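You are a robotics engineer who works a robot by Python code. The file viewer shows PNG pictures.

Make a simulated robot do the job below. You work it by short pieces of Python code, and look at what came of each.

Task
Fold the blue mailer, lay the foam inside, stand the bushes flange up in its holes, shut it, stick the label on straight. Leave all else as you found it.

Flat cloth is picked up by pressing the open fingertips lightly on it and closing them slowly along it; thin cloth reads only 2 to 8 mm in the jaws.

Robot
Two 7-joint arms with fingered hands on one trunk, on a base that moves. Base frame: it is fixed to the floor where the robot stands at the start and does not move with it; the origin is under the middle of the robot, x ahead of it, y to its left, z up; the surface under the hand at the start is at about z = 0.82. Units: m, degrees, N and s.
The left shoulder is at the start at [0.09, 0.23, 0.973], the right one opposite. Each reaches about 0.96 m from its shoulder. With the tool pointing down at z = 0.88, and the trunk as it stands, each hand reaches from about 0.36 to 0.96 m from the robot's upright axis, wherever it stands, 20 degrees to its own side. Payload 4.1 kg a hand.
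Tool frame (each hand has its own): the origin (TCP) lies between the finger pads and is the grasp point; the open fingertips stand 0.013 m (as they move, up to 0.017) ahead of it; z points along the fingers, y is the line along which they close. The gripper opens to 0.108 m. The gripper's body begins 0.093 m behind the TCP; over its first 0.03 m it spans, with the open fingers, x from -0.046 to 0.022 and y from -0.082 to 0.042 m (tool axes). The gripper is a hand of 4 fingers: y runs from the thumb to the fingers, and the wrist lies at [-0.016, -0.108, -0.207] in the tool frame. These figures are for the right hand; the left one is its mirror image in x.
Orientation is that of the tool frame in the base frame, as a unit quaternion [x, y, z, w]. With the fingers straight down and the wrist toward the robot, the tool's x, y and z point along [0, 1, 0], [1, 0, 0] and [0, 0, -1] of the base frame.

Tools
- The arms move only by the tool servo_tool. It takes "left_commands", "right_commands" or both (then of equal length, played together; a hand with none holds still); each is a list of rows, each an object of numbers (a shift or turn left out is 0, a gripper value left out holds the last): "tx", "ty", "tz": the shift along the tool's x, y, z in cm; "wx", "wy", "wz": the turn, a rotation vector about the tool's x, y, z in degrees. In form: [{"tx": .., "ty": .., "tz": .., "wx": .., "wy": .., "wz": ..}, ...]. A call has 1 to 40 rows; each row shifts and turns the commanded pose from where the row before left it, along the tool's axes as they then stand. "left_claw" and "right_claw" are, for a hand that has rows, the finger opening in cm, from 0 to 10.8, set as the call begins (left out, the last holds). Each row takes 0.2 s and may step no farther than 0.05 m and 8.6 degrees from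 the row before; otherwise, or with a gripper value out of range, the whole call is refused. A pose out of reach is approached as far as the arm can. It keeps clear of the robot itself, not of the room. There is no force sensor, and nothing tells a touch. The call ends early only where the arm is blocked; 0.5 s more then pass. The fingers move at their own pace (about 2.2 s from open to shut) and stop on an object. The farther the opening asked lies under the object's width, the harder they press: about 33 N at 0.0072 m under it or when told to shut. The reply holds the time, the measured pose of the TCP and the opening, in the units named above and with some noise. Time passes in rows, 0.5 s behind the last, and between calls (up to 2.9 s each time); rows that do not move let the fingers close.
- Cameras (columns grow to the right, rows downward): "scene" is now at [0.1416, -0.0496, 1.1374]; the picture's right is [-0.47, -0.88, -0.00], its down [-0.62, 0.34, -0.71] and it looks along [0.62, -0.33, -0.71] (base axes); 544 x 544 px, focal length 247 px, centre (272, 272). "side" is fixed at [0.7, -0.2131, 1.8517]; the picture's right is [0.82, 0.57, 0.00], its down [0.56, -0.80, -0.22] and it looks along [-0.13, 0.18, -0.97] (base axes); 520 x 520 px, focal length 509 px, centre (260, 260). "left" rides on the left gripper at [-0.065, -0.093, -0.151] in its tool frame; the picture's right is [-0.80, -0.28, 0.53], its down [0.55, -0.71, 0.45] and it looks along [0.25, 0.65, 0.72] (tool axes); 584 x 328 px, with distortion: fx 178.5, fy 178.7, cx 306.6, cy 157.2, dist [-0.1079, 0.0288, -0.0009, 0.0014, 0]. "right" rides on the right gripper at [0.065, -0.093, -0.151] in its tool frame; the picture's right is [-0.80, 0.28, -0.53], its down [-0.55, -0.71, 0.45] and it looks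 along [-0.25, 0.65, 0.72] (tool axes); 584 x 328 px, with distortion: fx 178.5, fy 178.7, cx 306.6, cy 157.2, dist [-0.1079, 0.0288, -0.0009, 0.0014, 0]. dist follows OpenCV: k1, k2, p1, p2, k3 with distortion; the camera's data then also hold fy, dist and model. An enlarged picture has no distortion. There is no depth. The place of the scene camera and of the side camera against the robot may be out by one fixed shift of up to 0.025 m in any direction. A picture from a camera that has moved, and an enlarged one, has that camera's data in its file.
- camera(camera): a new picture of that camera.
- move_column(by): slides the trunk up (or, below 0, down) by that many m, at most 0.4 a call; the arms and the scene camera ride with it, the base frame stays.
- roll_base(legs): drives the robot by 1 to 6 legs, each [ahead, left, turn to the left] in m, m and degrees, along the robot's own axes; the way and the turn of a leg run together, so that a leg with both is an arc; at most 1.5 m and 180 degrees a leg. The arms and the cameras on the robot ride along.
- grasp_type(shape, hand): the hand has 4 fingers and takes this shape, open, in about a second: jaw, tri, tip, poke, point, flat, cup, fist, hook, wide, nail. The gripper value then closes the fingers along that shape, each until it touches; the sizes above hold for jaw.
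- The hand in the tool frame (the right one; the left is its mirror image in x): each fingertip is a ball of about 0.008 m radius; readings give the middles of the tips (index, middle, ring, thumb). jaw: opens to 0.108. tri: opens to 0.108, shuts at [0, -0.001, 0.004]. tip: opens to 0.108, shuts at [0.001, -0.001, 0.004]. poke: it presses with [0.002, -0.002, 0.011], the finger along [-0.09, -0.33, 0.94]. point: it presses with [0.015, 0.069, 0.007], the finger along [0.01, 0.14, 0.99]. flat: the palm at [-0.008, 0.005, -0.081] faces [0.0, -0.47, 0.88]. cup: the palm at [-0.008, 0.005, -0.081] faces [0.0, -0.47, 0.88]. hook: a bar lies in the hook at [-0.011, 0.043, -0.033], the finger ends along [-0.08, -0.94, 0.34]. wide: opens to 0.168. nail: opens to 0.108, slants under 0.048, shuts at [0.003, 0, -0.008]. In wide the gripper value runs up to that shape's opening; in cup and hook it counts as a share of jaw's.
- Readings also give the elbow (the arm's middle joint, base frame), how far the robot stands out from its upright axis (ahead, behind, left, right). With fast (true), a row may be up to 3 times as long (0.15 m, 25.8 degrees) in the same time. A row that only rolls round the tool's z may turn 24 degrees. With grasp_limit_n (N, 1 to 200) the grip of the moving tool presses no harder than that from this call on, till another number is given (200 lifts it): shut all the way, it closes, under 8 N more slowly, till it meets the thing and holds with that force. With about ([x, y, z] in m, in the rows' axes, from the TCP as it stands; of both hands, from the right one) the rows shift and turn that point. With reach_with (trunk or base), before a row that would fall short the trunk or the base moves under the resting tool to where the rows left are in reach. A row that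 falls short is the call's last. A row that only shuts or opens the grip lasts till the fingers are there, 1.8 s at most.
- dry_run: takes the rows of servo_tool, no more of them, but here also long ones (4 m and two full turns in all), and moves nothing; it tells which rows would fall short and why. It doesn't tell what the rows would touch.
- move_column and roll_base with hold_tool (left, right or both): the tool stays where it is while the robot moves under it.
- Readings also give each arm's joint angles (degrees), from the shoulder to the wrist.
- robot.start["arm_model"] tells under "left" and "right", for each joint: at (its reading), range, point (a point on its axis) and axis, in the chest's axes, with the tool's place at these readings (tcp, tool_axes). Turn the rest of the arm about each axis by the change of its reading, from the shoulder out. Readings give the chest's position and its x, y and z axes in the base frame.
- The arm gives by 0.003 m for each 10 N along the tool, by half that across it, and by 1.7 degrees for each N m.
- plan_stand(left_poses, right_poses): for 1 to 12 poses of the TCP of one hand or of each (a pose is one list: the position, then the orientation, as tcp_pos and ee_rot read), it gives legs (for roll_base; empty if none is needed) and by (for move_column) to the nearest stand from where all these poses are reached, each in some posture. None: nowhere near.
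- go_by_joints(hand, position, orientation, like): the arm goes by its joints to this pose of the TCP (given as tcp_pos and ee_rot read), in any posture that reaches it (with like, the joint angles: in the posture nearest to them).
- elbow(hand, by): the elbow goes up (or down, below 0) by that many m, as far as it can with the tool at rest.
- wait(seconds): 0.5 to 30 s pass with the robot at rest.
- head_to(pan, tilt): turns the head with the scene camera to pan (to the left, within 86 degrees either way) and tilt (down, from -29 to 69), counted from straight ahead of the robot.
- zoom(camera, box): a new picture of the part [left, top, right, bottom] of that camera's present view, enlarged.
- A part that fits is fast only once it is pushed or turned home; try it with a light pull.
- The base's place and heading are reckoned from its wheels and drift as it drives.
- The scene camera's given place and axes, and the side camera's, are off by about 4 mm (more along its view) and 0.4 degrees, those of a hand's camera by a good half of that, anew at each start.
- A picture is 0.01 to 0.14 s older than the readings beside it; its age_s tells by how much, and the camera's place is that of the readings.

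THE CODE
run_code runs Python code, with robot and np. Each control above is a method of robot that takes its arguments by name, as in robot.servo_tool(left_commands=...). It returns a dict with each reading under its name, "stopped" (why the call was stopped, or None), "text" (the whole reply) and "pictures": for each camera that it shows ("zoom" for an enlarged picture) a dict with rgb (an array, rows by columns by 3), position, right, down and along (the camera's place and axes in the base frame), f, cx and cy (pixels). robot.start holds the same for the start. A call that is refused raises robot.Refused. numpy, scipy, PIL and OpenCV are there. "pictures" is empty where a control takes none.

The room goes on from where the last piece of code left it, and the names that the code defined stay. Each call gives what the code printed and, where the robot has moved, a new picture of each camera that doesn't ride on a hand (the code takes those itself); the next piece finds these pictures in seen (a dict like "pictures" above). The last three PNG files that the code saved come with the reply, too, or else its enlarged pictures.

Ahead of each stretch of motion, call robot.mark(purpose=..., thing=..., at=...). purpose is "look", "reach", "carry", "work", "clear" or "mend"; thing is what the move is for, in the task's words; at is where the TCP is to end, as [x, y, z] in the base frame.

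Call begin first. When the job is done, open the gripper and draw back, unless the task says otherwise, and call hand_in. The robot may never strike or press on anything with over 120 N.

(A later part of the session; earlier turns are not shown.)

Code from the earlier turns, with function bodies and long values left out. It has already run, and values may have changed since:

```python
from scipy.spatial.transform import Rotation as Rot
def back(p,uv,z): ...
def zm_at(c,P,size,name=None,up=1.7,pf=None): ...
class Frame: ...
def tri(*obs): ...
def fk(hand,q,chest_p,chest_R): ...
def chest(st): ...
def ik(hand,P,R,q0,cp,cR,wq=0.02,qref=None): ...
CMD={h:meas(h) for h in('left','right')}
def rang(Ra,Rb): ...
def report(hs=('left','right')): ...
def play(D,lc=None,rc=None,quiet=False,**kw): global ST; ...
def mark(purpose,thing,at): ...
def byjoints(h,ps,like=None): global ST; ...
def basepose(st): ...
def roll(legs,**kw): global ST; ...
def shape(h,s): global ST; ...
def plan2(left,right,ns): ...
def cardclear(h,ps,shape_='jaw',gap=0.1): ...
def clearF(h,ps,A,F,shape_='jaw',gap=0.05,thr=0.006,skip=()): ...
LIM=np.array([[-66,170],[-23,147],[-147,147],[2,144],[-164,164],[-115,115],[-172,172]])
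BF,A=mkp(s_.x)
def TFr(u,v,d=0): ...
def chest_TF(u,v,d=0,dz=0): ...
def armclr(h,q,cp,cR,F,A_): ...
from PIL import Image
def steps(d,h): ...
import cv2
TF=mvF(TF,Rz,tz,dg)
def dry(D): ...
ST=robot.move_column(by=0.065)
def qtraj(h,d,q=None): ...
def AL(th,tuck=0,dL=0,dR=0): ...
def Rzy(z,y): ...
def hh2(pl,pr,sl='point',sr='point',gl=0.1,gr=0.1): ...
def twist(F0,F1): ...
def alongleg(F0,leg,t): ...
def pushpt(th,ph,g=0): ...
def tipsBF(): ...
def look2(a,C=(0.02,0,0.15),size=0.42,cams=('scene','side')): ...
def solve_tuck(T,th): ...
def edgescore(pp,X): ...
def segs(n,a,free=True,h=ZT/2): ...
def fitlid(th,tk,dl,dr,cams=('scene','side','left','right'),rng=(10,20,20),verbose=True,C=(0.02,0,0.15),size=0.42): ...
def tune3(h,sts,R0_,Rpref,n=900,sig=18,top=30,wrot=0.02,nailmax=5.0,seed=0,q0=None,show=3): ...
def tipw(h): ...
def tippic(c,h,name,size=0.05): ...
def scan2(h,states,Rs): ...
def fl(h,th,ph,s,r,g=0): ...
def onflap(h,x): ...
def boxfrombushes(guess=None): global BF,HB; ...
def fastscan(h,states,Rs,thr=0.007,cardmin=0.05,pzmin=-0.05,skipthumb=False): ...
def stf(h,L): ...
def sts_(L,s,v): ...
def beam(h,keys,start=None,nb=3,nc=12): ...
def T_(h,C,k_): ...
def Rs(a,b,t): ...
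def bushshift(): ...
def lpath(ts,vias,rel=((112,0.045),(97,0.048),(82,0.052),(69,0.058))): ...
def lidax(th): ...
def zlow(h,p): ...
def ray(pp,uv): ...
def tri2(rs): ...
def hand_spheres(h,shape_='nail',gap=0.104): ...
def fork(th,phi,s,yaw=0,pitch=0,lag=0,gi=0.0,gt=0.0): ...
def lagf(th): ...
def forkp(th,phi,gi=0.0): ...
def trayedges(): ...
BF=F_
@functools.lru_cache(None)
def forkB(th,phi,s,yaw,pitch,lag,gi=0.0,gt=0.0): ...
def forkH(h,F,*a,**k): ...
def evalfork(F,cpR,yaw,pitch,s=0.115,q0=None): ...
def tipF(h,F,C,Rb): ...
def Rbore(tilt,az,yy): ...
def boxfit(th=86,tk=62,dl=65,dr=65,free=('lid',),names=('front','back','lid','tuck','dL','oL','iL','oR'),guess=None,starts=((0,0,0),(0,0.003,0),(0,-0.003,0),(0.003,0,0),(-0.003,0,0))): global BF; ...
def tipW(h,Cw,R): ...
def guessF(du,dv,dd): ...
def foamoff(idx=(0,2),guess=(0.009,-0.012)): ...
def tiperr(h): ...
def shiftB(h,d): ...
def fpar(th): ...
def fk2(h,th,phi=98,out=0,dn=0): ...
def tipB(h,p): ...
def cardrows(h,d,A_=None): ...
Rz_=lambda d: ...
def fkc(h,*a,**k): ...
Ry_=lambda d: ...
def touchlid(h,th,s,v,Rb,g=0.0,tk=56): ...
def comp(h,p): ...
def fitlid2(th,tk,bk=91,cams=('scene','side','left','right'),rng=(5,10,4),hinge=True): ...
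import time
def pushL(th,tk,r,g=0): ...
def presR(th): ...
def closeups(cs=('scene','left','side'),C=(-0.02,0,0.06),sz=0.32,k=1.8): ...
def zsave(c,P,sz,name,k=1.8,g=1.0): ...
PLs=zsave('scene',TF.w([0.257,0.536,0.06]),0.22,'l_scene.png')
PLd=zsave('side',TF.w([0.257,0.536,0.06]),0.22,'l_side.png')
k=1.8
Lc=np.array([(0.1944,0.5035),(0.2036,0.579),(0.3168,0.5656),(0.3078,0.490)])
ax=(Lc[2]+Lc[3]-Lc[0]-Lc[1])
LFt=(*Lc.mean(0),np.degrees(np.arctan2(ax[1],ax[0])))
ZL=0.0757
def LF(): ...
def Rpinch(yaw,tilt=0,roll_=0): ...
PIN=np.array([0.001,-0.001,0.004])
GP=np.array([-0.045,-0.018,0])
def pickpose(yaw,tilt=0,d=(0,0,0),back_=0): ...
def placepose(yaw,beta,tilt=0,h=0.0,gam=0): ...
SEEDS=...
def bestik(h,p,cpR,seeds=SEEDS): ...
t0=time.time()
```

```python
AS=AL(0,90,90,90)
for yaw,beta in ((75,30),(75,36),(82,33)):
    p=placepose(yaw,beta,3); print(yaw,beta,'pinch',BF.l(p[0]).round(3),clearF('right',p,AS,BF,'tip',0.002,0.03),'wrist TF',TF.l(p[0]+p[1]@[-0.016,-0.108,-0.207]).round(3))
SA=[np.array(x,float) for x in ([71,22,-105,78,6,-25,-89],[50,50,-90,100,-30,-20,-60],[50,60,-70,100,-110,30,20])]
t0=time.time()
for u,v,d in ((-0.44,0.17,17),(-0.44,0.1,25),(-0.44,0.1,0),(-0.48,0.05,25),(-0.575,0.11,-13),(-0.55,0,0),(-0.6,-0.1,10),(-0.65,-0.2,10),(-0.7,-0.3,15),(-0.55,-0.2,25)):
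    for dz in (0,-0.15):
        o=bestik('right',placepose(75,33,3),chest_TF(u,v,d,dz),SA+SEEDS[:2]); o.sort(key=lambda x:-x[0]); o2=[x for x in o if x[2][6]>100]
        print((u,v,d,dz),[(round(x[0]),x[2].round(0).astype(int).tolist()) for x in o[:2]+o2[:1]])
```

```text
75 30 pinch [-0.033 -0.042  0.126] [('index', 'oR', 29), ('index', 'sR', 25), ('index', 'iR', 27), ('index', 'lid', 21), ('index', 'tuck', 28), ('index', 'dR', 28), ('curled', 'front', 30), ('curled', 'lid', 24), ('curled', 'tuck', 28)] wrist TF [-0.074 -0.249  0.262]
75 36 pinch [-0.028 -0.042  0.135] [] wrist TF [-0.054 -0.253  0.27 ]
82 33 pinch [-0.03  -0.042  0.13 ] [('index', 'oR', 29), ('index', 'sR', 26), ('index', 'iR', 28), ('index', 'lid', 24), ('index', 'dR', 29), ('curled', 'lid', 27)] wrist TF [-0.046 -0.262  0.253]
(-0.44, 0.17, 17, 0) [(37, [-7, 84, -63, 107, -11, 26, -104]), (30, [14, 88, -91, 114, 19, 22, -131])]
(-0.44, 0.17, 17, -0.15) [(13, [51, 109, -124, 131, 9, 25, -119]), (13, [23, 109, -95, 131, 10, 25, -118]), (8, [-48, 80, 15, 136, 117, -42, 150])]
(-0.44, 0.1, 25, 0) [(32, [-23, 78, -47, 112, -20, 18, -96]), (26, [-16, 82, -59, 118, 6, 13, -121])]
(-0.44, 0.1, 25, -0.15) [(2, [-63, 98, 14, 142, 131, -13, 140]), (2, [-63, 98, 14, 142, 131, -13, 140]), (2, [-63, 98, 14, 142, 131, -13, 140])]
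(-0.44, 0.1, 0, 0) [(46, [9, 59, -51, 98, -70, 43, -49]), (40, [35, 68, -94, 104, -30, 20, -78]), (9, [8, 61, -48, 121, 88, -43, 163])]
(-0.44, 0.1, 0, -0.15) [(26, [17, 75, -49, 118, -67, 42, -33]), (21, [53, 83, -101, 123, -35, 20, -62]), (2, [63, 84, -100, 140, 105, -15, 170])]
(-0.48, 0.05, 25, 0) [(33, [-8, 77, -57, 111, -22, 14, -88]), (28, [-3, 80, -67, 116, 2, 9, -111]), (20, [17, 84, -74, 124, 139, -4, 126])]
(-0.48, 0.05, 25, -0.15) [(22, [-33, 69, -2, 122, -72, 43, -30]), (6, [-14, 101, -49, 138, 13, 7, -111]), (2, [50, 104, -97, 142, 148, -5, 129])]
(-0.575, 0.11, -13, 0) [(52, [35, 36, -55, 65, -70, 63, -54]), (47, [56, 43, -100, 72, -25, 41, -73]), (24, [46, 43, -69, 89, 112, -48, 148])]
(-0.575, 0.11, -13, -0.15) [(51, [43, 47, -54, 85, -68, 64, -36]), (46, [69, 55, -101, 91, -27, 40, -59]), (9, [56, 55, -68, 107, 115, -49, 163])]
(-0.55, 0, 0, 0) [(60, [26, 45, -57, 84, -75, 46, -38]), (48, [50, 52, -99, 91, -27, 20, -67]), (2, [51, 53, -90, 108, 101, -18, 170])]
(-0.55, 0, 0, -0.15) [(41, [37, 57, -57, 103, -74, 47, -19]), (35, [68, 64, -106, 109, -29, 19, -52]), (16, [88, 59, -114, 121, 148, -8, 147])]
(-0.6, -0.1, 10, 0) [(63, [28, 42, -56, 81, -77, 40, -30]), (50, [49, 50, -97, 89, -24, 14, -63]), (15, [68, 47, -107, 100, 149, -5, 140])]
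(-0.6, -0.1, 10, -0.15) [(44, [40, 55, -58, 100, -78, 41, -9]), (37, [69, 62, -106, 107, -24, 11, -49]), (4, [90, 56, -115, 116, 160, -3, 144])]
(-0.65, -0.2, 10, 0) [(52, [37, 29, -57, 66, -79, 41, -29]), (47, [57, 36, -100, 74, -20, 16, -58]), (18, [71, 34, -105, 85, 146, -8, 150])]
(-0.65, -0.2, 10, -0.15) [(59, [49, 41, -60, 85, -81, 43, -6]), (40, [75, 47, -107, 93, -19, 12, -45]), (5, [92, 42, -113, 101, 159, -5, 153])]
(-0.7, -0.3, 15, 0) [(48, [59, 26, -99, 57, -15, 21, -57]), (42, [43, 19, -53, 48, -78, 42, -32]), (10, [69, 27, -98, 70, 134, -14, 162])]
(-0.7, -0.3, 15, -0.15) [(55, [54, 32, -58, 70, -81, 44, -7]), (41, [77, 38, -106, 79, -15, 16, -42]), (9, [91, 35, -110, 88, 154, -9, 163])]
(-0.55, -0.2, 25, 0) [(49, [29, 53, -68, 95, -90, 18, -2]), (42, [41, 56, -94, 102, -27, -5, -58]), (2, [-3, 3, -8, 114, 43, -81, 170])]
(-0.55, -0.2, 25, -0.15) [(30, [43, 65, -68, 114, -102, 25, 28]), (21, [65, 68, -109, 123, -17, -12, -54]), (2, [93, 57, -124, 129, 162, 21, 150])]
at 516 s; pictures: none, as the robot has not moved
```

```python
def pressL(u,v,g=0,Rb=None): return T_('left',np.array([u,v,0.0742+0.008+g]),RLp if Rb is None else Rb)
RLp=Rzy((0.1,-0.62,-0.78),(0.95,0.3,-0.1))
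print(hh2(pressL(0.048,-0.015),placepose(75,33,3),'point','tip',0.1,0.002),clearF('left',pressL(0.048,-0.015),AS,BF,'point',0.1,0.02))
qL=np.array(ST['left_joint angles']); rows=[]
for u in (-0.44,-0.47):
  for v in (0.14,0.2,0.26):
    for d in (0,8,16):
      for dz in (0,-0.07):
        cpR_=chest_TF(u,v,d,dz); r=[]
        for h,p,s_ in (('right',pickpose(78,4),SA[0]),('right',placepose(78,33,4),np.array([30,70,-85,105,-20,20,-90.])),('left',pressL(0.048,-0.015),qL)):
            q,e1,e2=ik(h,p[0],p[1],s_,*cpR_); r.append((round(np.minimum(q-LIM[:,0],LIM[:,1]-q).min()) if e1+e2<1 else -1,armclr(h,q,*cpR_,BF,AS)[0],q.round(0).astype(int).tolist()))
        rows.append((min(x[0] for x in r),(u,v,d,dz),r))
rows.sort(key=lambda x:-x[0]); [print(r) for r in rows[:16]]
```

```text
18 [('index', 'lid', 5), ('curled', 'lid', 12), ('tipball', 'lid', 0)]
(-1, (-0.44, 0.14, 0, 0), [(-1, 17, [63, -21, -115, 27, 82, -3, -170]), (43, 508, [35, 71, -94, 101, -25, 28, -86]), (-1, 236, [-4, -8, -40, 98, 162, 53, -118])])
(-1, (-0.44, 0.14, 0, -0.07), [(-1, 32, [73, -17, -115, 36, 89, -4, -170]), (34, 508, [40, 79, -95, 110, -28, 28, -79]), (-1, 264, [-14, -21, -32, 107, 162, 61, -140])])
(-1, (-0.44, 0.14, 8, 0), [(-1, 26, [64, -17, -145, 23, 79, 11, -135]), (39, 508, [22, 78, -86, 105, -19, 26, -94]), (-1, 271, [-12, -21, -35, 92, 162, 50, -139])])
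(-1, (-0.44, 0.14, 8, -0.07), [(20, 50, [68, -3, -114, 40, 14, 2, -99]), (29, 508, [26, 87, -87, 115, -21, 25, -89]), (-1, 265, [-11, -21, -39, 102, 162, 61, -139])])
(-1, (-0.44, 0.14, 16, 0), [(23, 45, [55, 0, -103, 32, 11, 4, -109]), (36, 508, [4, 83, -74, 108, -10, 24, -105]), (-1, 273, [-10, -21, -42, 87, 162, 49, -137])])
(-1, (-0.44, 0.14, 16, -0.07), [(33, 56, [64, 10, -106, 54, 6, -6, -97]), (25, 508, [7, 93, -75, 119, -6, 22, -105]), (-1, 268, [-9, -21, -45, 98, 162, 60, -136])])
(-1, (-0.44, 0.2, 0, 0), [(-1, 23, [64, -18, -145, 24, 67, 15, -130]), (48, 508, [31, 75, -91, 96, -23, 36, -91]), (-1, 239, [-8, -21, -32, 89, 162, 48, -132])])
(-1, (-0.44, 0.2, 0, -0.07), [(19, 46, [68, -4, -115, 43, 12, 5, -100]), (39, 508, [35, 83, -91, 105, -25, 37, -85]), (-1, 228, [-7, -21, -36, 99, 162, 59, -131])])
(-1, (-0.44, 0.2, 8, 0), [(22, 41, [56, -1, -106, 35, 10, 6, -110]), (44, 508, [18, 82, -84, 100, -15, 34, -101]), (-1, 239, [-4, -21, -40, 83, 162, 47, -128])])
(-1, (-0.44, 0.2, 8, -0.07), [(32, 55, [65, 9, -108, 56, 5, -3, -99]), (34, 508, [22, 91, -85, 110, -15, 33, -97]), (-1, 228, [-4, -21, -44, 94, 162, 59, -128])])
(-1, (-0.44, 0.2, 16, 0), [(35, 52, [52, 12, -97, 49, -1, -2, -106]), (40, 508, [3, 87, -75, 104, -4, 32, -113]), (-1, 239, [-1, -21, -49, 78, 162, 47, -123])])
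(-1, (-0.44, 0.2, 16, -0.07), [(43, 56, [62, 20, -103, 66, 0, -9, -97]), (29, 508, [8, 97, -81, 115, 2, 31, -115]), (-1, 228, [0, -21, -52, 89, 162, 58, -123])])
(-1, (-0.44, 0.26, 0, 0), [(20, 36, [58, -3, -110, 36, 10, 10, -111]), (54, 508, [29, 78, -89, 90, -20, 45, -97]), (-1, 201, [2, -21, -38, 79, 162, 47, -120])])
(-1, (-0.44, 0.26, 0, -0.07), [(30, 50, [66, 7, -110, 56, 5, 1, -101]), (45, 508, [32, 86, -88, 99, -22, 45, -91]), (-1, 186, [3, -21, -41, 90, 162, 59, -119])])
(-1, (-0.44, 0.26, 8, 0), [(34, 47, [54, 11, -101, 50, 1, 2, -109]), (50, 508, [16, 84, -84, 94, -11, 42, -106]), (-1, 197, [8, -21, -48, 73, 162, 47, -111])])
(-1, (-0.44, 0.26, 8, -0.07), [(41, 56, [63, 18, -105, 66, 0, -5, -100]), (41, 508, [20, 94, -85, 103, -11, 42, -103]), (-1, 182, [8, -21, -50, 84, 162, 58, -111])])
at 516 s; pictures: none, as the robot has not moved
```

```python
def labelpts(beta):
    a,b=np.meshgrid(np.linspace(-0.057,0.03,10),np.linspace(-0.038,0.038,7)); X=np.stack([a.ravel()-0.057,b.ravel(),0*a.ravel()],1); return X@Ry_(beta).T+[0.057,-0.02,0.0742]
SL=hand_spheres('left','point',0.1); SLo=np.vstack([v for k_,v in SL.items() if k_ not in('tipball',)])[1:]
LP=labelpts(33); pp33=placepose(78,33,4); cand=[]
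for tilt in (0,15,30,42):
  for az in ((0,) if tilt==0 else (-135,-90,-45,0,180)):
    for yy in (0,-25,-50,-75,-100):
        Rb=Rbore(tilt,az,yy); p=pressL(0.047,-0.012,Rb=Rb); X=BF.l(SLo[:,:3]@p[1].T+p[0]); dl=(np.linalg.norm(X[:,None]-LP[None],axis=-1)-SLo[:,3,None]).min()*1000
        c=min([x[2] for x in clearF('left',p,AS,BF,'point',0.1,0.03) if x[0] not in('tipball','index')]+[30]); hh=hh2(p,pp33,'point','tip',0.1,0.002)
        if dl>8 and c>10 and hh>25: cand.append((tilt,az,yy,round(dl),c,hh,Rb))
print(len(cand))
SLs=[qL,np.array([40,20,-60,70,20,-40,30.]),np.array([50,20,-90,70,120,60,-30.])]
for st in ((-0.44,0.2,8,-0.07),(-0.44,0.2,16,0),(-0.44,0.14,16,-0.07),(-0.44,0.26,0,-0.07)):
    cpR_=chest_TF(*st); out=[]
    for c in cand:
        p=pressL(0.047,-0.012,Rb=c[-1])
        for j,s_ in enumerate(SLs):
            q,e1,e2=ik('left',p[0],p[1],s_,*cpR_)
            if e1+e2<1: out.append((round(np.minimum(q-LIM[:,0],LIM[:,1]-q).min()),j,c[:6],armclr('left',q,*cpR_,BF,AS)[0],q.round(0).astype(int).tolist()))
    out.sort(key=lambda x:-x[0]); print(st); [print('   ',o) for o in out[:4]]; [print('   0:',o) for o in [x for x in out if x[1]==0][:2]]
```

```text
18
(-0.44, 0.2, 8, -0.07)
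    (27, 0, (30, -135, -50, 9, 13, 79), 58, [84, 4, -110, 80, 129, -8, -5])
    (26, 0, (15, -135, -75, 8, 20, 78), 59, [79, 3, -100, 71, 124, -25, -36])
    (26, 2, (15, -135, -75, 8, 20, 78), 58, [78, 3, -99, 71, 122, -25, -35])
    (26, 2, (30, -135, -50, 9, 13, 79), 59, [84, 3, -110, 79, 132, -8, -7])
   0: (27, 0, (30, -135, -50, 9, 13, 79), 58, [84, 4, -110, 80, 129, -8, -5])
   0: (26, 0, (15, -135, -75, 8, 20, 78), 59, [79, 3, -100, 71, 124, -25, -36])
(-0.44, 0.2, 16, 0)
    (16, 2, (42, -135, 0, 9, 23, 57), 96, [72, -7, -107, 74, 73, -27, 77])
    (13, 0, (30, -135, -50, 9, 13, 79), 54, [69, -10, -100, 55, 125, -25, -22])
    (13, 2, (30, -135, -50, 9, 13, 79), 54, [69, -10, -100, 56, 124, -25, -21])
    (13, 0, (42, -135, -25, 8, 11, 76), 69, [75, -10, -108, 61, 131, -18, 5])
   0: (13, 0, (30, -135, -50, 9, 13, 79), 54, [69, -10, -100, 55, 125, -25, -22])
   0: (13, 0, (42, -135, -25, 8, 11, 76), 69, [75, -10, -108, 61, 131, -18, 5])
(-0.44, 0.14, 16, -0.07)
    (27, 0, (30, -135, -50, 9, 13, 79), 51, [81, 4, -105, 78, 128, -17, -13])
    (27, 2, (30, -135, -50, 9, 13, 79), 51, [81, 4, -105, 78, 128, -17, -13])
    (25, 0, (42, -135, -25, 8, 11, 76), 73, [87, 2, -111, 81, 137, -11, 8])
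    (24, 0, (15, -135, -75, 8, 20, 78), 59, [78, 1, -97, 69, 125, -32, -44])
   0: (27, 0, (30, -135, -50, 9, 13, 79), 51, [81, 4, -105, 78, 128, -17, -13])
   0: (25, 0, (42, -135, -25, 8, 11, 76), 73, [87, 2, -111, 81, 137, -11, 8])
(-0.44, 0.26, 0, -0.07)
    (27, 0, (15, -135, -75, 8, 20, 78), 65, [80, 4, -103, 71, 122, -19, -28])
    (27, 2, (15, -135, -75, 8, 20, 78), 64, [80, 4, -102, 71, 122, -19, -28])
    (26, 0, (30, -135, -50, 9, 13, 79), 68, [87, 3, -115, 79, 134, -1, -1])
    (26, 1, (30, -135, -50, 9, 13, 79), -16, [43, 3, -62, 81, 60, -51, 14])
   0: (27, 0, (15, -135, -75, 8, 20, 78), 65, [80, 4, -103, 71, 122, -19, -28])
   0: (26, 0, (30, -135, -50, 9, 13, 79), 68, [87, 3, -115, 79, 134, -1, -1])
at 516 s; pictures: none, as the robot has not moved
```

```python
b,Rb_=basepose(ST); F0=Frame(b[0],b[1],np.degrees(np.arctan2(Rb_[1,0],Rb_[0,0]))); S1=(-0.44,0.2,16); FS1=TFr(*S1); leg=twist(F0,FS1); print(leg)
def reframe(p,Fa,Fb): return Fb.w(Fa.l(p[0])),Fb.R@Fa.R.T@p[1]
YAW,TILT=78,4
so=pickpose(YAW,TILT,d=(-0.005,0,0.035),back_=0.09); so0=reframe(so,FS1,F0)
qR,e1,e2=ik('right',*so0,np.array([52,20,-97,60,0,0,-100.]),*chest(ST)); print('standoff now',TF.l(so0[0]).round(3),qR.round(0),e1)
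RLc=F0.R.T@CMD['left'][1]; print('left now',F0.l(CMD['left'][0]),RLc[:,2].round(2),RLc[:,1].round(2))
for c,rot in (((0.36,0.16,0.36),0),((0.36,0.22,0.38),15),((0.38,0.25,0.42),25)):
    pk=(F0.w(c),F0.R@Rz_(rot)@RLc); DLp=plan2([pk],None,[9])['left']; Q=qtraj('left',DLp); qL=Q[-1]; out=[]
    for t in np.linspace(0,1,6):
        Ft=alongleg(F0,leg,t); cpR_=chest_TF(*TF.l(Ft.o)[:2],Ft.deg-TF.deg)
        out.append((min(cardclear('left',reframe(pk,F0,Ft),'point',0.1),armclr('left',qL,*cpR_,BF,AS)[0]),min(cardclear('right',reframe(so0,F0,Ft),'tip',0.1),armclr('right',qR,*cpR_,BF,AS)[0])))
    print(c,rot,qL.round(0),min(cardrows('left',DLp,AS)),out,hh2(pk,so0,'point','tip'),dry({'left':DLp}))
```

```text
[0.13882791509091452, 0.08660401397395467, 29.451525396025545]
standoff now [0.073 0.014 0.116] [  52.   30.  -97.   78.   -8.  -13. -101.] 0.003377343425677301
left now [0.4118 0.0257 0.1112] [ 0.31 -0.82 -0.49] [ 0.92  0.39 -0.08]
(0.36, 0.16, 0.36) 0 [-15.  72. -21. 142. 162.  10. -28.] 155 [(209, 328), (184, 264), (148, 207), (136, 164), (135, 106), (138, 58)] 263 left hand would fall short: row 5, 6, 7, 8, 9 (row 5: joint 4, 5 at its end (1 is at the shoulder); short by 0.012 m and 0.0 degrees; the last pose is in reach with the trunk moved by -0.35 m; with reach_with the robot looks for a place from which the rows are in reach)
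left fingertips at the last pose, as now bent (base frame): [[0.404, -0.04, 1.187], [0.33, 0.026, 1.201], [0.327, 0.04, 1.19], [0.372, -0.013, 1.201]]
(0.36, 0.22, 0.38) 15 [  69.   80. -145.  142.   94.   76.   38.] 157 [(193, 328), (166, 264), (159, 207), (159, 164), (163, 106), (172, 58)] 339 left hand would fall short: row 5, 6, 7, 8, 9 (row 5: joint 3, 4, 5, 6 at its end (1 is at the shoulder); short by 0.025 m and 1.0 degrees; the last pose is in reach with the trunk moved by -0.35 m; with reach_with the robot looks for a place from which the rows are in reach)
left fingertips at the last pose, as now bent (base frame): [[0.428, 0.033, 1.207], [0.339, 0.077, 1.221], [0.332, 0.09, 1.21], [0.389, 0.051, 1.221]]
(0.38, 0.25, 0.42) 25 [  78.   93. -145.  142.   94.   63.   49.] 158 [(187, 328), (183, 264), (182, 207), (184, 164), (190, 106), (200, 58)] 387 left hand would fall short: row 4, 5, 6, 7, 8, 9 (row 4: joint 4, 5, 6 at its end (1 is at the shoulder); short by 0.007 m and 0.0 degrees; the last pose is in reach with the trunk moved by -0.3 m; with reach_with the robot looks for a place from which the rows are in reach)
left fingertips at the last pose, as now bent (base frame): [[0.455, 0.064, 1.247], [0.36, 0.092, 1.261], [0.351, 0.104, 1.25], [0.414, 0.075, 1.261]]
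at 516 s; pictures: scene, side
```

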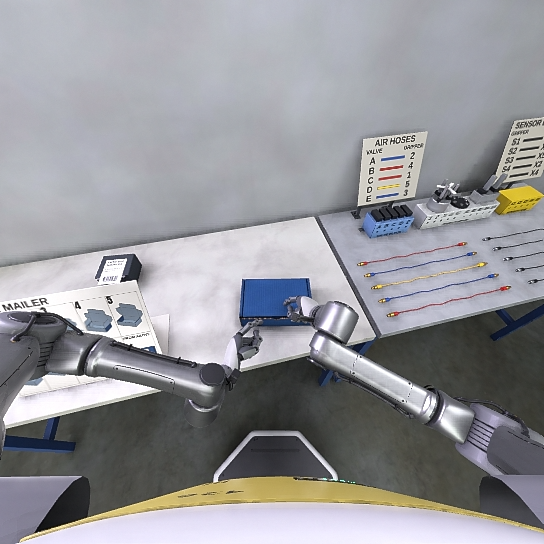

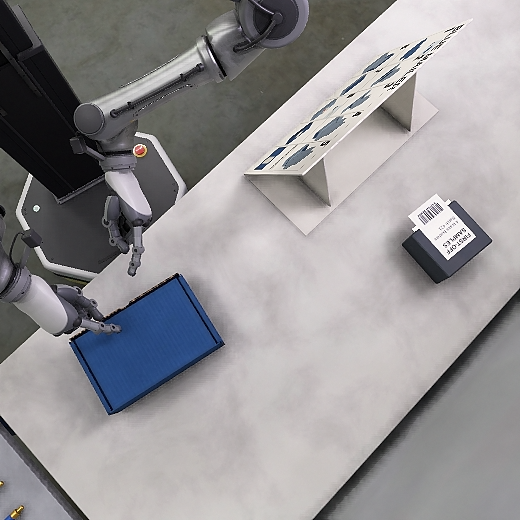

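```python
cand=[]
for tilt in (0,10,20,30,40):
  for az in ((0,) if tilt==0 else (-160,-135,-110,-90,-60,180)):
    for yy in (20,0,-20,-40,-60,-80):
        Rb=Rbore(tilt,az,yy); p=pressL(0.047,-0.012,Rb=Rb); X=BF.l(SLo[:,:3]@p[1].T+p[0]); dl=(np.linalg.norm(X[:,None]-LP[None],axis=-1)-SLo[:,3,None]).min()*1000
        c=min([x[2] for x in clearF('left',p,AS,BF,'point',0.1,0.03) if x[0] not in('tipball','index')]+[30]); hh=hh2(p,pp33,'point','tip',0.1,0.002)
        if dl>7 and c>10 and hh>25: cand.append((tilt,az,yy,round(dl),c,hh,Rb))
print(len(cand)); qL0=np.array(ST['left_joint angles'])
for st in ((-0.5,0.05,-5,0),(-0.52,0.0,-10,0),(-0.48,0.0,0,0),(-0.48,0.1,-10,0)):
    cpR_=chest_TF(*st); out=[]; q,e1,e2=ik('right',*pp33,np.array([45,55,-95,90,-25,25,-80.]),*cpR_); print(st,'right',q.round(0),round(e1,1))
    for c in cand:
        p=pressL(0.047,-0.012,Rb=c[-1]); q,e1,e2=ik('left',p[0],p[1],np.array([70,30,-100,80,130,10,0.]),*cpR_)
        if e1+e2<1: out.append((round(np.minimum(q-LIM[:,0],LIM[:,1]-q).min()),round(rang(p[1],CMD['left'][1])),c[:6],armclr('left',q,*cpR_,BF,AS)[0],q.round(0).astype(int).tolist()))
    out.sort(key=lambda x:-x[0]); [print('   ',o) for o in out[:5]]
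```

```text
45
(-0.5, 0.05, -5, 0) right [  50.   54. -102.   93.  -27.   25.  -74.] 0.0
    (50, 95, (10, -135, -60, 7, 26, 72), 76, [58, 37, -96, 94, 64, -19, 12])
    (47, 81, (20, -160, -40, 8, 30, 71), 96, [60, 36, -96, 97, 58, -30, 41])
    (46, 89, (20, -135, -60, 8, 19, 78), 78, [65, 34, -100, 86, 118, -16, -29])
    (46, 71, (30, -160, -20, 10, 30, 61), 126, [65, 34, -100, 98, 61, -35, 63])
    (45, 97, (10, -160, -60, 8, 29, 73), 99, [64, 35, -102, 93, 67, -20, 15])
(-0.52, 0.0, -10, 0) right [  57.   42. -105.   86.  -26.   25.  -69.] 0.0
    (47, 95, (10, -135, -60, 7, 26, 72), 92, [58, 47, -98, 97, 70, -14, 6])
    (43, 97, (10, -160, -60, 8, 29, 73), 114, [63, 46, -104, 97, 72, -15, 9])
    (43, 114, (10, 180, -80, 9, 29, 75), 140, [67, 39, -98, 81, 121, -33, -52])
    (43, 81, (20, -160, -40, 8, 30, 71), 110, [57, 47, -95, 101, 60, -27, 36])
    (43, 89, (20, -135, -60, 8, 19, 78), 82, [59, 45, -94, 88, 121, -20, -37])
(-0.48, 0.0, 0, 0) right [  47.   55. -103.  100.  -27.   15.  -72.] 0.0
    (46, 95, (10, -135, -60, 7, 26, 72), 85, [61, 37, -101, 96, 68, -17, 7])
    (45, 111, (10, -110, -80, 7, 21, 74), 83, [62, 33, -92, 82, 119, -29, -60])
    (45, 114, (10, 180, -80, 9, 29, 75), 135, [71, 28, -101, 80, 119, -33, -49])
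    (45, 81, (20, -160, -40, 8, 30, 71), 103, [61, 37, -98, 99, 60, -29, 37])
    (45, 89, (20, -135, -60, 8, 19, 78), 79, [64, 35, -99, 87, 119, -19, -33])
(-0.48, 0.1, -10, 0) right [  51.   54. -102.   91.  -28.   31.  -76.] 0.0
    (48, 111, (10, -135, -80, 8, 23, 76), 98, [66, 32, -99, 84, 115, -20, -43])
    (48, 111, (10, -110, -80, 7, 21, 74), 85, [65, 34, -99, 87, 112, -15, -43])
    (47, 97, (10, -160, -60, 8, 29, 73), 70, [56, 36, -93, 97, 54, -28, 24])
    (47, 95, (10, -135, -60, 7, 26, 72), 47, [50, 37, -87, 97, 50, -27, 21])
    (47, 99, (10, 180, -60, 8, 30, 72), 87, [59, 36, -96, 97, 54, -30, 27])
at 516 s; pictures: none, as the robot has not moved
```

```python
S2=(-0.5,0.03,-5); FS2=TFr(*S2); RLp=Rbore(20,-160,-40); RLrel=FS2.R.T@BF.R@RLp
so=pickpose(YAW,TILT,d=(-0.005,0,0.115),back_=0.1); so0=reframe(so,FS1,F0); qR,e1,e2=ik('right',*so0,qR,*chest(ST)); print('standoff now',TF.l(so0[0]).round(3),qR.round(0))
upR=(CMD['right'][0]+BF.R@[0.03,-0.03,0.12],CMD['right'][1]); DRu=plan2(None,[upR],[5])['right']; q0=qtraj('right',DRu)[-1]
S_=np.vstack(list(hand_spheres('right','tip',0.1).values()))
for t in np.linspace(0,1,9):
    P,R,_=fk('right',q0+(qR-q0)*t,*chest(ST)); X=BF.l(S_[:,:3]@R.T+P); print(BF.l(P).round(2),round((X[:,2]-S_[:,3]).min(),3),end='; ')
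print()
for c,f in (((0.5,0.27,0.39),1),((0.5,0.27,0.39),0.6),((0.52,0.33,0.39),0.6)):
    pk=(F0.w(c),F0.R@Rs(RLc,RLrel,f)); DLp=plan2([(F0.w((0.42,0.09,0.2)),F0.R@Rs(RLc,RLrel,0.3*f)),pk],None,[4,8])['left']; Q=qtraj('left',DLp); qL=Q[-1]; out=[]
    for t in np.linspace(0,1,6):
        Ft=alongleg(F0,leg,t); cpR_=chest_TF(*TF.l(Ft.o)[:2],Ft.deg-TF.deg)
        out.append((min(cardclear('left',reframe(pk,F0,Ft),'point',0.1),armclr('left',qL,*cpR_,BF,AS)[0]),min(cardclear('right',reframe(so0,F0,Ft),'tip',0.1),armclr('right',qR,*cpR_,BF,AS)[0])))
    print(c,f,qL.round(0),min(cardrows('left',DLp,AS)),out,hh2(pk,so0,'point','tip'),steps(DLp,'left'),dry({'left':DLp})[:200])
```

```text
standoff now [0.066 0.007 0.197] [  61.   38. -102.   93.   -3.  -19.  -99.]
[-0.09 -0.06  0.22] 0.203; [-0.07 -0.04  0.21] 0.195; [-0.05 -0.03  0.2 ] 0.181; [-0.03 -0.02  0.19] 0.18; [-0.   -0.    0.19] 0.173; [0.02 0.01 0.19] 0.161; [0.04 0.03 0.2 ] 0.149; [0.05 0.04 0.2 ] 0.137; [0.05 0.05 0.2 ] 0.128; 
(0.5, 0.27, 0.39) 1 [ 125.   71. -142.  119.  151.  -26.  -31.] 147 [(167, 326), (139, 257), (108, 193), (107, 143), (107, 103), (108, 46)] 215 (np.float64(0.0389), np.float64(7.8)) every row is in reach
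(0.5, 0.27, 0.39) 0.6 [ 119.   85. -139.  125.  158.  -11.  -19.] 127 [(146, 326), (134, 257), (122, 193), (122, 143), (122, 103), (121, 46)] 228 (np.float64(0.0389), np.float64(4.7)) every row is in reach
(0.52, 0.33, 0.39) 0.6 [ 111.   91. -131.  116.  156.  -23.  -21.] 108 [(133, 326), (126, 257), (127, 193), (126, 143), (123, 103), (121, 46)] 269 (np.float64(0.0492), np.float64(4.7)) every row is in reach
at 516 s; pictures: scene, side
```

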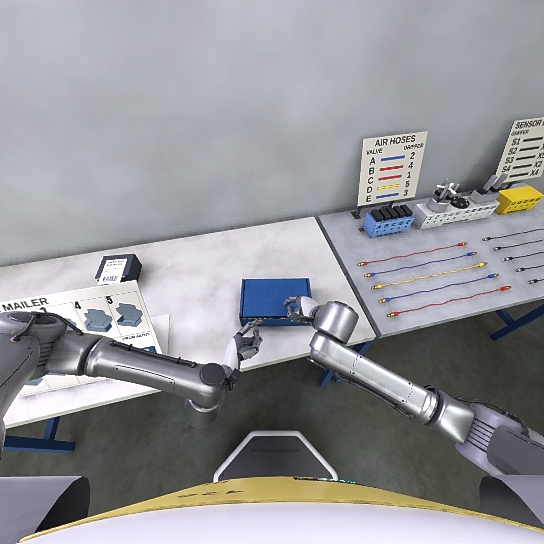

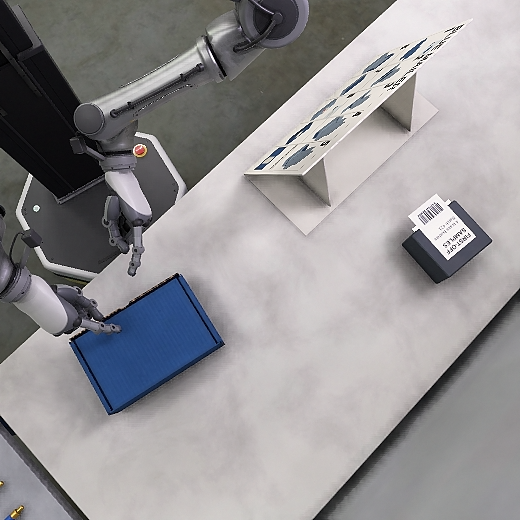

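```python
so=pickpose(YAW,TILT,d=(0.005,0,0.12),back_=0.135); so0=reframe(so,FS1,F0); qR,e1,e2=ik('right',*so0,qR,*chest(ST)); print('standoff now',TF.l(so0[0]).round(3),qR.round(0))
for c,f in (((0.22,0.22,0.06),0),((0.22,0.22,0.06),0.5),((0.22,0.24,0.04),1),((0.2,0.3,0.06),0.5),((0.25,0.15,0.08),0.5),((0.25,0.15,0.08),1)):
    pk=(F0.w(c),F0.R@Rs(RLc,RLrel,f)); DLp=plan2([(F0.w((0.32,0.09,0.11)),F0.R@Rs(RLc,RLrel,0.35*f)),pk],None,[4,7])['left']; Q=qtraj('left',DLp); qL=Q[-1]; out=[]
    for t in np.linspace(0,1,4):
        Ft=alongleg(F0,leg,t); cpR_=chest_TF(*TF.l(Ft.o)[:2],Ft.deg-TF.deg)
        out.append((min(cardclear('left',reframe(pk,F0,Ft),'point',0.1),armclr('left',qL,*cpR_,BF,AS)[0]),min(cardclear('right',reframe(so0,F0,Ft),'tip',0.1),armclr('right',qR,*cpR_,BF,AS)[0])))
    p1=reframe(pk,F0,FS1); X=TF.l(np.vstack(list(SL.values()))[:,:3]@p1[1].T+p1[0])
    print(c,f,qL.round(0),out,'max u at S1',X[:,0].max().round(3),steps(DLp,'left'),dry({'left':DLp})[:260])
```

```text
standoff now [ 0.048 -0.022  0.204] [  60.   43. -101.   98.   -4.  -19.  -99.]
(0.22, 0.22, 0.06) 0 [  19.   61. -116.  122.  104.   71.   12.] [(143, 354), (110, 237), (107, 144), (116, 72)] max u at S1 -0.232 (np.float64(0.03), np.float64(0.0)) every row is in reach
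(0.22, 0.22, 0.06) 0.5 [  41.   66. -127.  128.  115.   46.  -20.] [(149, 354), (124, 237), (106, 144), (108, 72)] max u at S1 -0.222 (np.float64(0.03), np.float64(4.1)) every row is in reach
(0.22, 0.24, 0.04) 1 [  68.   48. -145.  128.  146.   37.  -55.] [(149, 354), (118, 237), (114, 144), (118, 72)] max u at S1 -0.229 (np.float64(0.0305), np.float64(8.2)) every row is in reach
(0.2, 0.3, 0.06) 0.5 [  38.   75. -130.  123.   95.   44.   -5.] [(142, 354), (130, 237), (131, 144), (144, 72)] max u at S1 -0.263 (np.float64(0.0416), np.float64(4.1)) every row is in reach
(0.25, 0.15, 0.08) 0.5 [  47.   58. -124.  132.  132.   50.  -29.] [(170, 354), (127, 237), (90, 144), (76, 72)] max u at S1 -0.174 (np.float64(0.0329), np.float64(4.1)) every row is in reach
(0.25, 0.15, 0.08) 1 [  78.   35. -141.  132.  162.   43.  -53.] [(189, 354), (143, 237), (100, 144), (86, 72)] max u at S1 -0.175 (np.float64(0.0329), np.float64(8.2)) every row is in reach
at 516 s; pictures: scene, side
```

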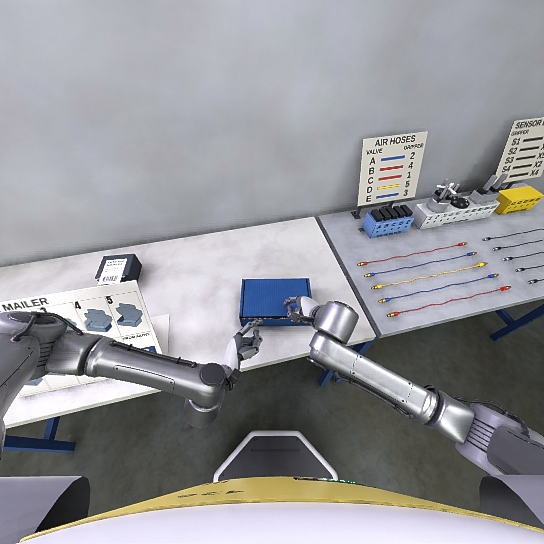

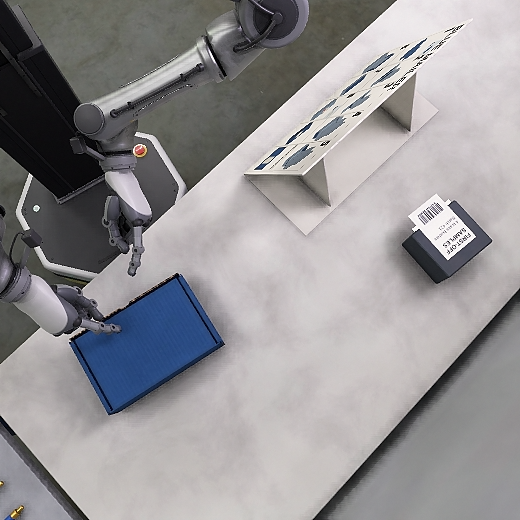

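```python
pk=(F0.w((0.21,0.22,0.08)),F0.R@Rs(RLc,RLrel,0.5)); DLp=plan2([(F0.w((0.32,0.09,0.11)),F0.R@Rs(RLc,RLrel,0.18)),pk],None,[4,6])['left']
upR=(CMD['right'][0]+BF.R@[0.04,-0.03,0.125],CMD['right'][1]); DRu=plan2(None,[upR],[10])['right']; D={'left':DLp,'right':DRu}; print(dry(D),steps(DLp,'left'))
mark('clear','mailer: hands off',upR[0]); play(D)
mark('reach','label',so[0]); shape('right','tip')
PC=zsave('scene',TF.w([-0.085,0.43,0.065]),0.2,'l_card.png'); PB=zsave('side',BF.w([0,0,0.07]),0.32,'l_box.png')
```

```text
every row is in reach (np.float64(0.0302), np.float64(4.7))
t 518.1 rows 10
left BF [-0.3884  0.2286  0.0803] err mm [1.2 3.5 0.3] deg [ 0.2  0.1 -0.1] gap 0.1038 point q [40.0, 70.6, -124.6, 132.4, 116.0, 43.5, -23.2] elbow [-0.37  0.58  0.5 ]
right BF [-0.0746 -0.0613  0.2266] err mm [ 1.   2.  -1.2] deg [ 0.4 -0.2 -0.2] gap 0.0 point q [22.0, 32.9, -46.3, 126.1, 19.6, -80.3, 80.3] elbow [-0.37 -0.41  0.3 ]
None tip 0.106 [[0.0004, 0.0597, 0.0031], [-0.0097, -0.0041, -0.0525], [-0.0266, -0.0086, -0.0607], [-0.0075, -0.0577, 0.0039]]
at 519 s; pictures: scene, side, l_card.png, l_box.png
```

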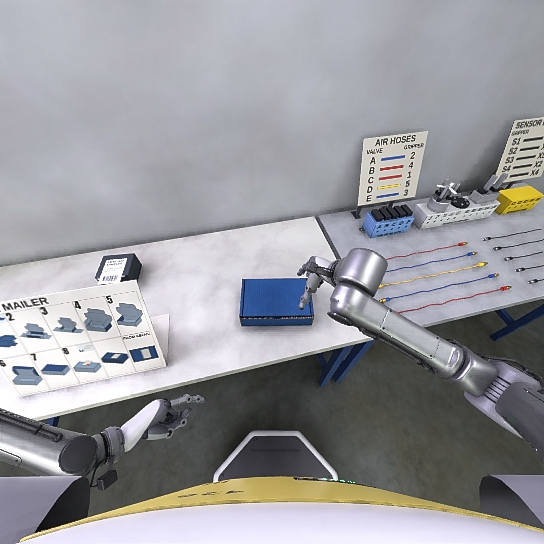

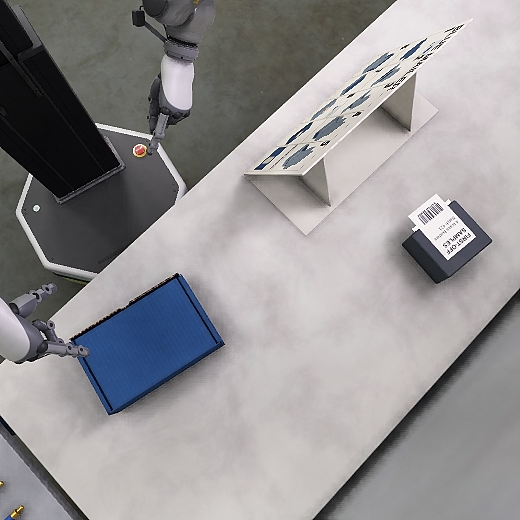

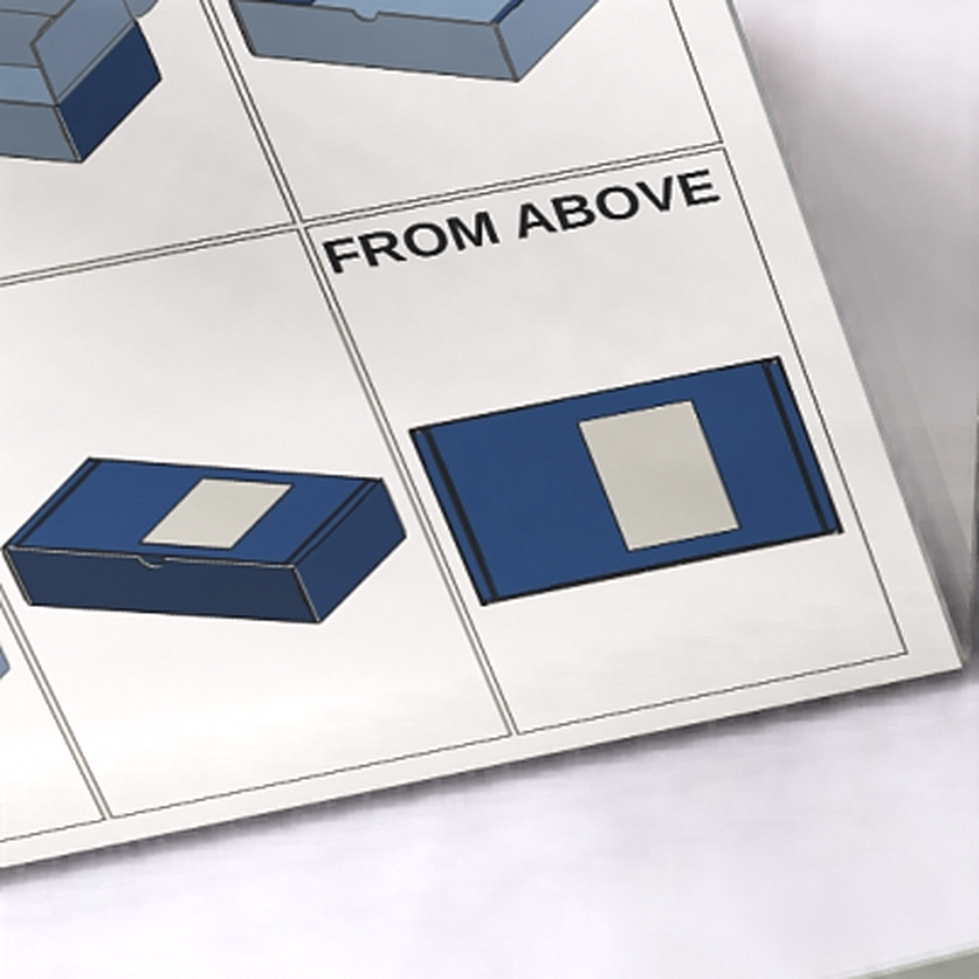

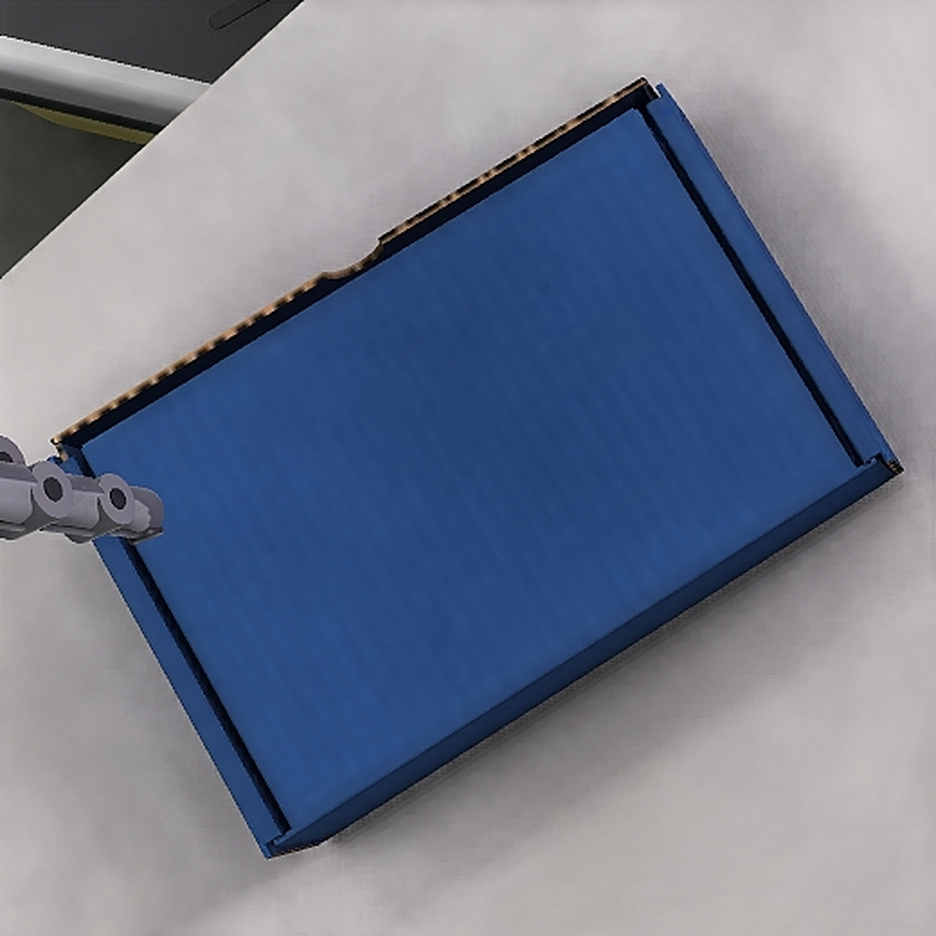

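```python
Hm=cv2.getPerspectiveTransform(np.float32([(410,430),(779,357),(841,533),(482,605)]),np.float32([(0.0795,0.124),(0.0795,-0.124),(-0.0795,-0.124),(-0.0795,0.124)]))
lc=cv2.perspectiveTransform(np.float32([[(580,422),(692,400),(738,528),(628,551)]]),Hm)[0]; print(lc.round(4),lc.mean(0))
LIDPX=np.array([(636,108),(82,447),(275,832),(860,465)])/1.8; PB0=PB
LIDC=np.array([BF.l(np.ravel(back(PB,p,0.82+0.0735))) for p in LIDPX]); print(LIDC.round(4),LIDC.mean(0))
mark('reach','label',so0[0]); byjoints('right',so0,like=qR)
```

```text
[[ 0.0584  0.0162]
 [ 0.0582 -0.0593]
 [-0.0574 -0.0587]
 [-0.0582  0.0173]] [ 0.0003 -0.0211]
[[-0.0766  0.1118  0.0735]
 [-0.076  -0.108   0.0735]
 [ 0.0707 -0.1131  0.0735]
 [ 0.0717  0.1139  0.0735]] [-0.0026  0.0011  0.0735]
None 522.5
right BF [0.0358 0.0167 0.2039] err mm [ 0.2  0.4 -0.5] deg [-0.1 -0.2  0.1] gap 0.1078 tip q [60.6, 42.9, -102.0, 97.7, -5.3, -19.0, -97.7] elbow [-0.21 -0.41  0.49]
at 523 s; pictures: scene, side
```

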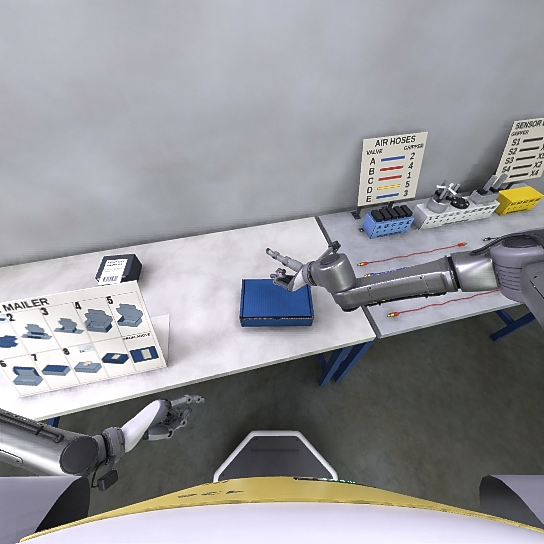

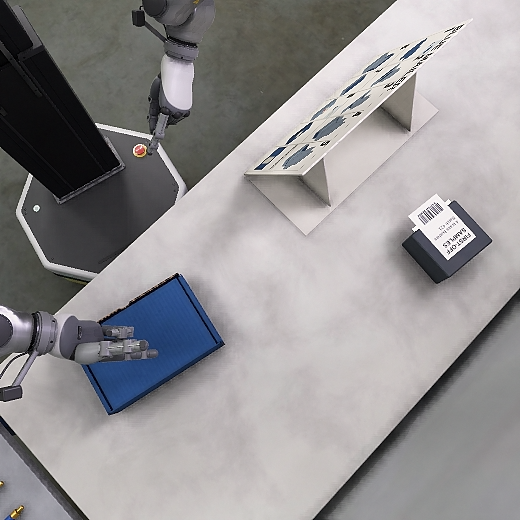

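```python
b,Rb_=basepose(ST); F0=Frame(b[0],b[1],np.degrees(np.arctan2(Rb_[1,0],Rb_[0,0]))); leg=twist(F0,FS1); print(leg)
mark('reach','label',so[0]); roll([leg]); report()
PLs=zsave('scene',TF.w([0.24,0.52,0.07]),0.24,'l_scene.png'); PLd=zsave('side',TF.w([0.24,0.52,0.07]),0.24,'l_side.png'); PLr=zsave('right',TF.w([0.24,0.52,0.07]),0.24,'l_right.png')
```

```text
[0.13882791509091452, 0.08660401397395467, 29.451525396025545]
None [0.0858, 0.028, 6.0]
left BF [-0.409   0.4224  0.0813] err mm [4.3 3.7 1.3] deg [0.1 0.1 0. ] gap 0.1038 point q [39.6, 70.3, -124.5, 132.0, 115.6, 43.7, -23.0] elbow [-0.56  0.74  0.5 ]
right BF [0.0638 0.4435 0.2037] err mm [ 4.1  0.6 -0.7] deg [-0.1  0.2  0.2] gap 0.1078 tip q [60.6, 42.9, -102.0, 97.8, -5.3, -19.2, -97.5] elbow [ 0.06 -0.05  0.49]
at 525 s; pictures: scene, side, l_scene.png, l_side.png, l_right.png
```

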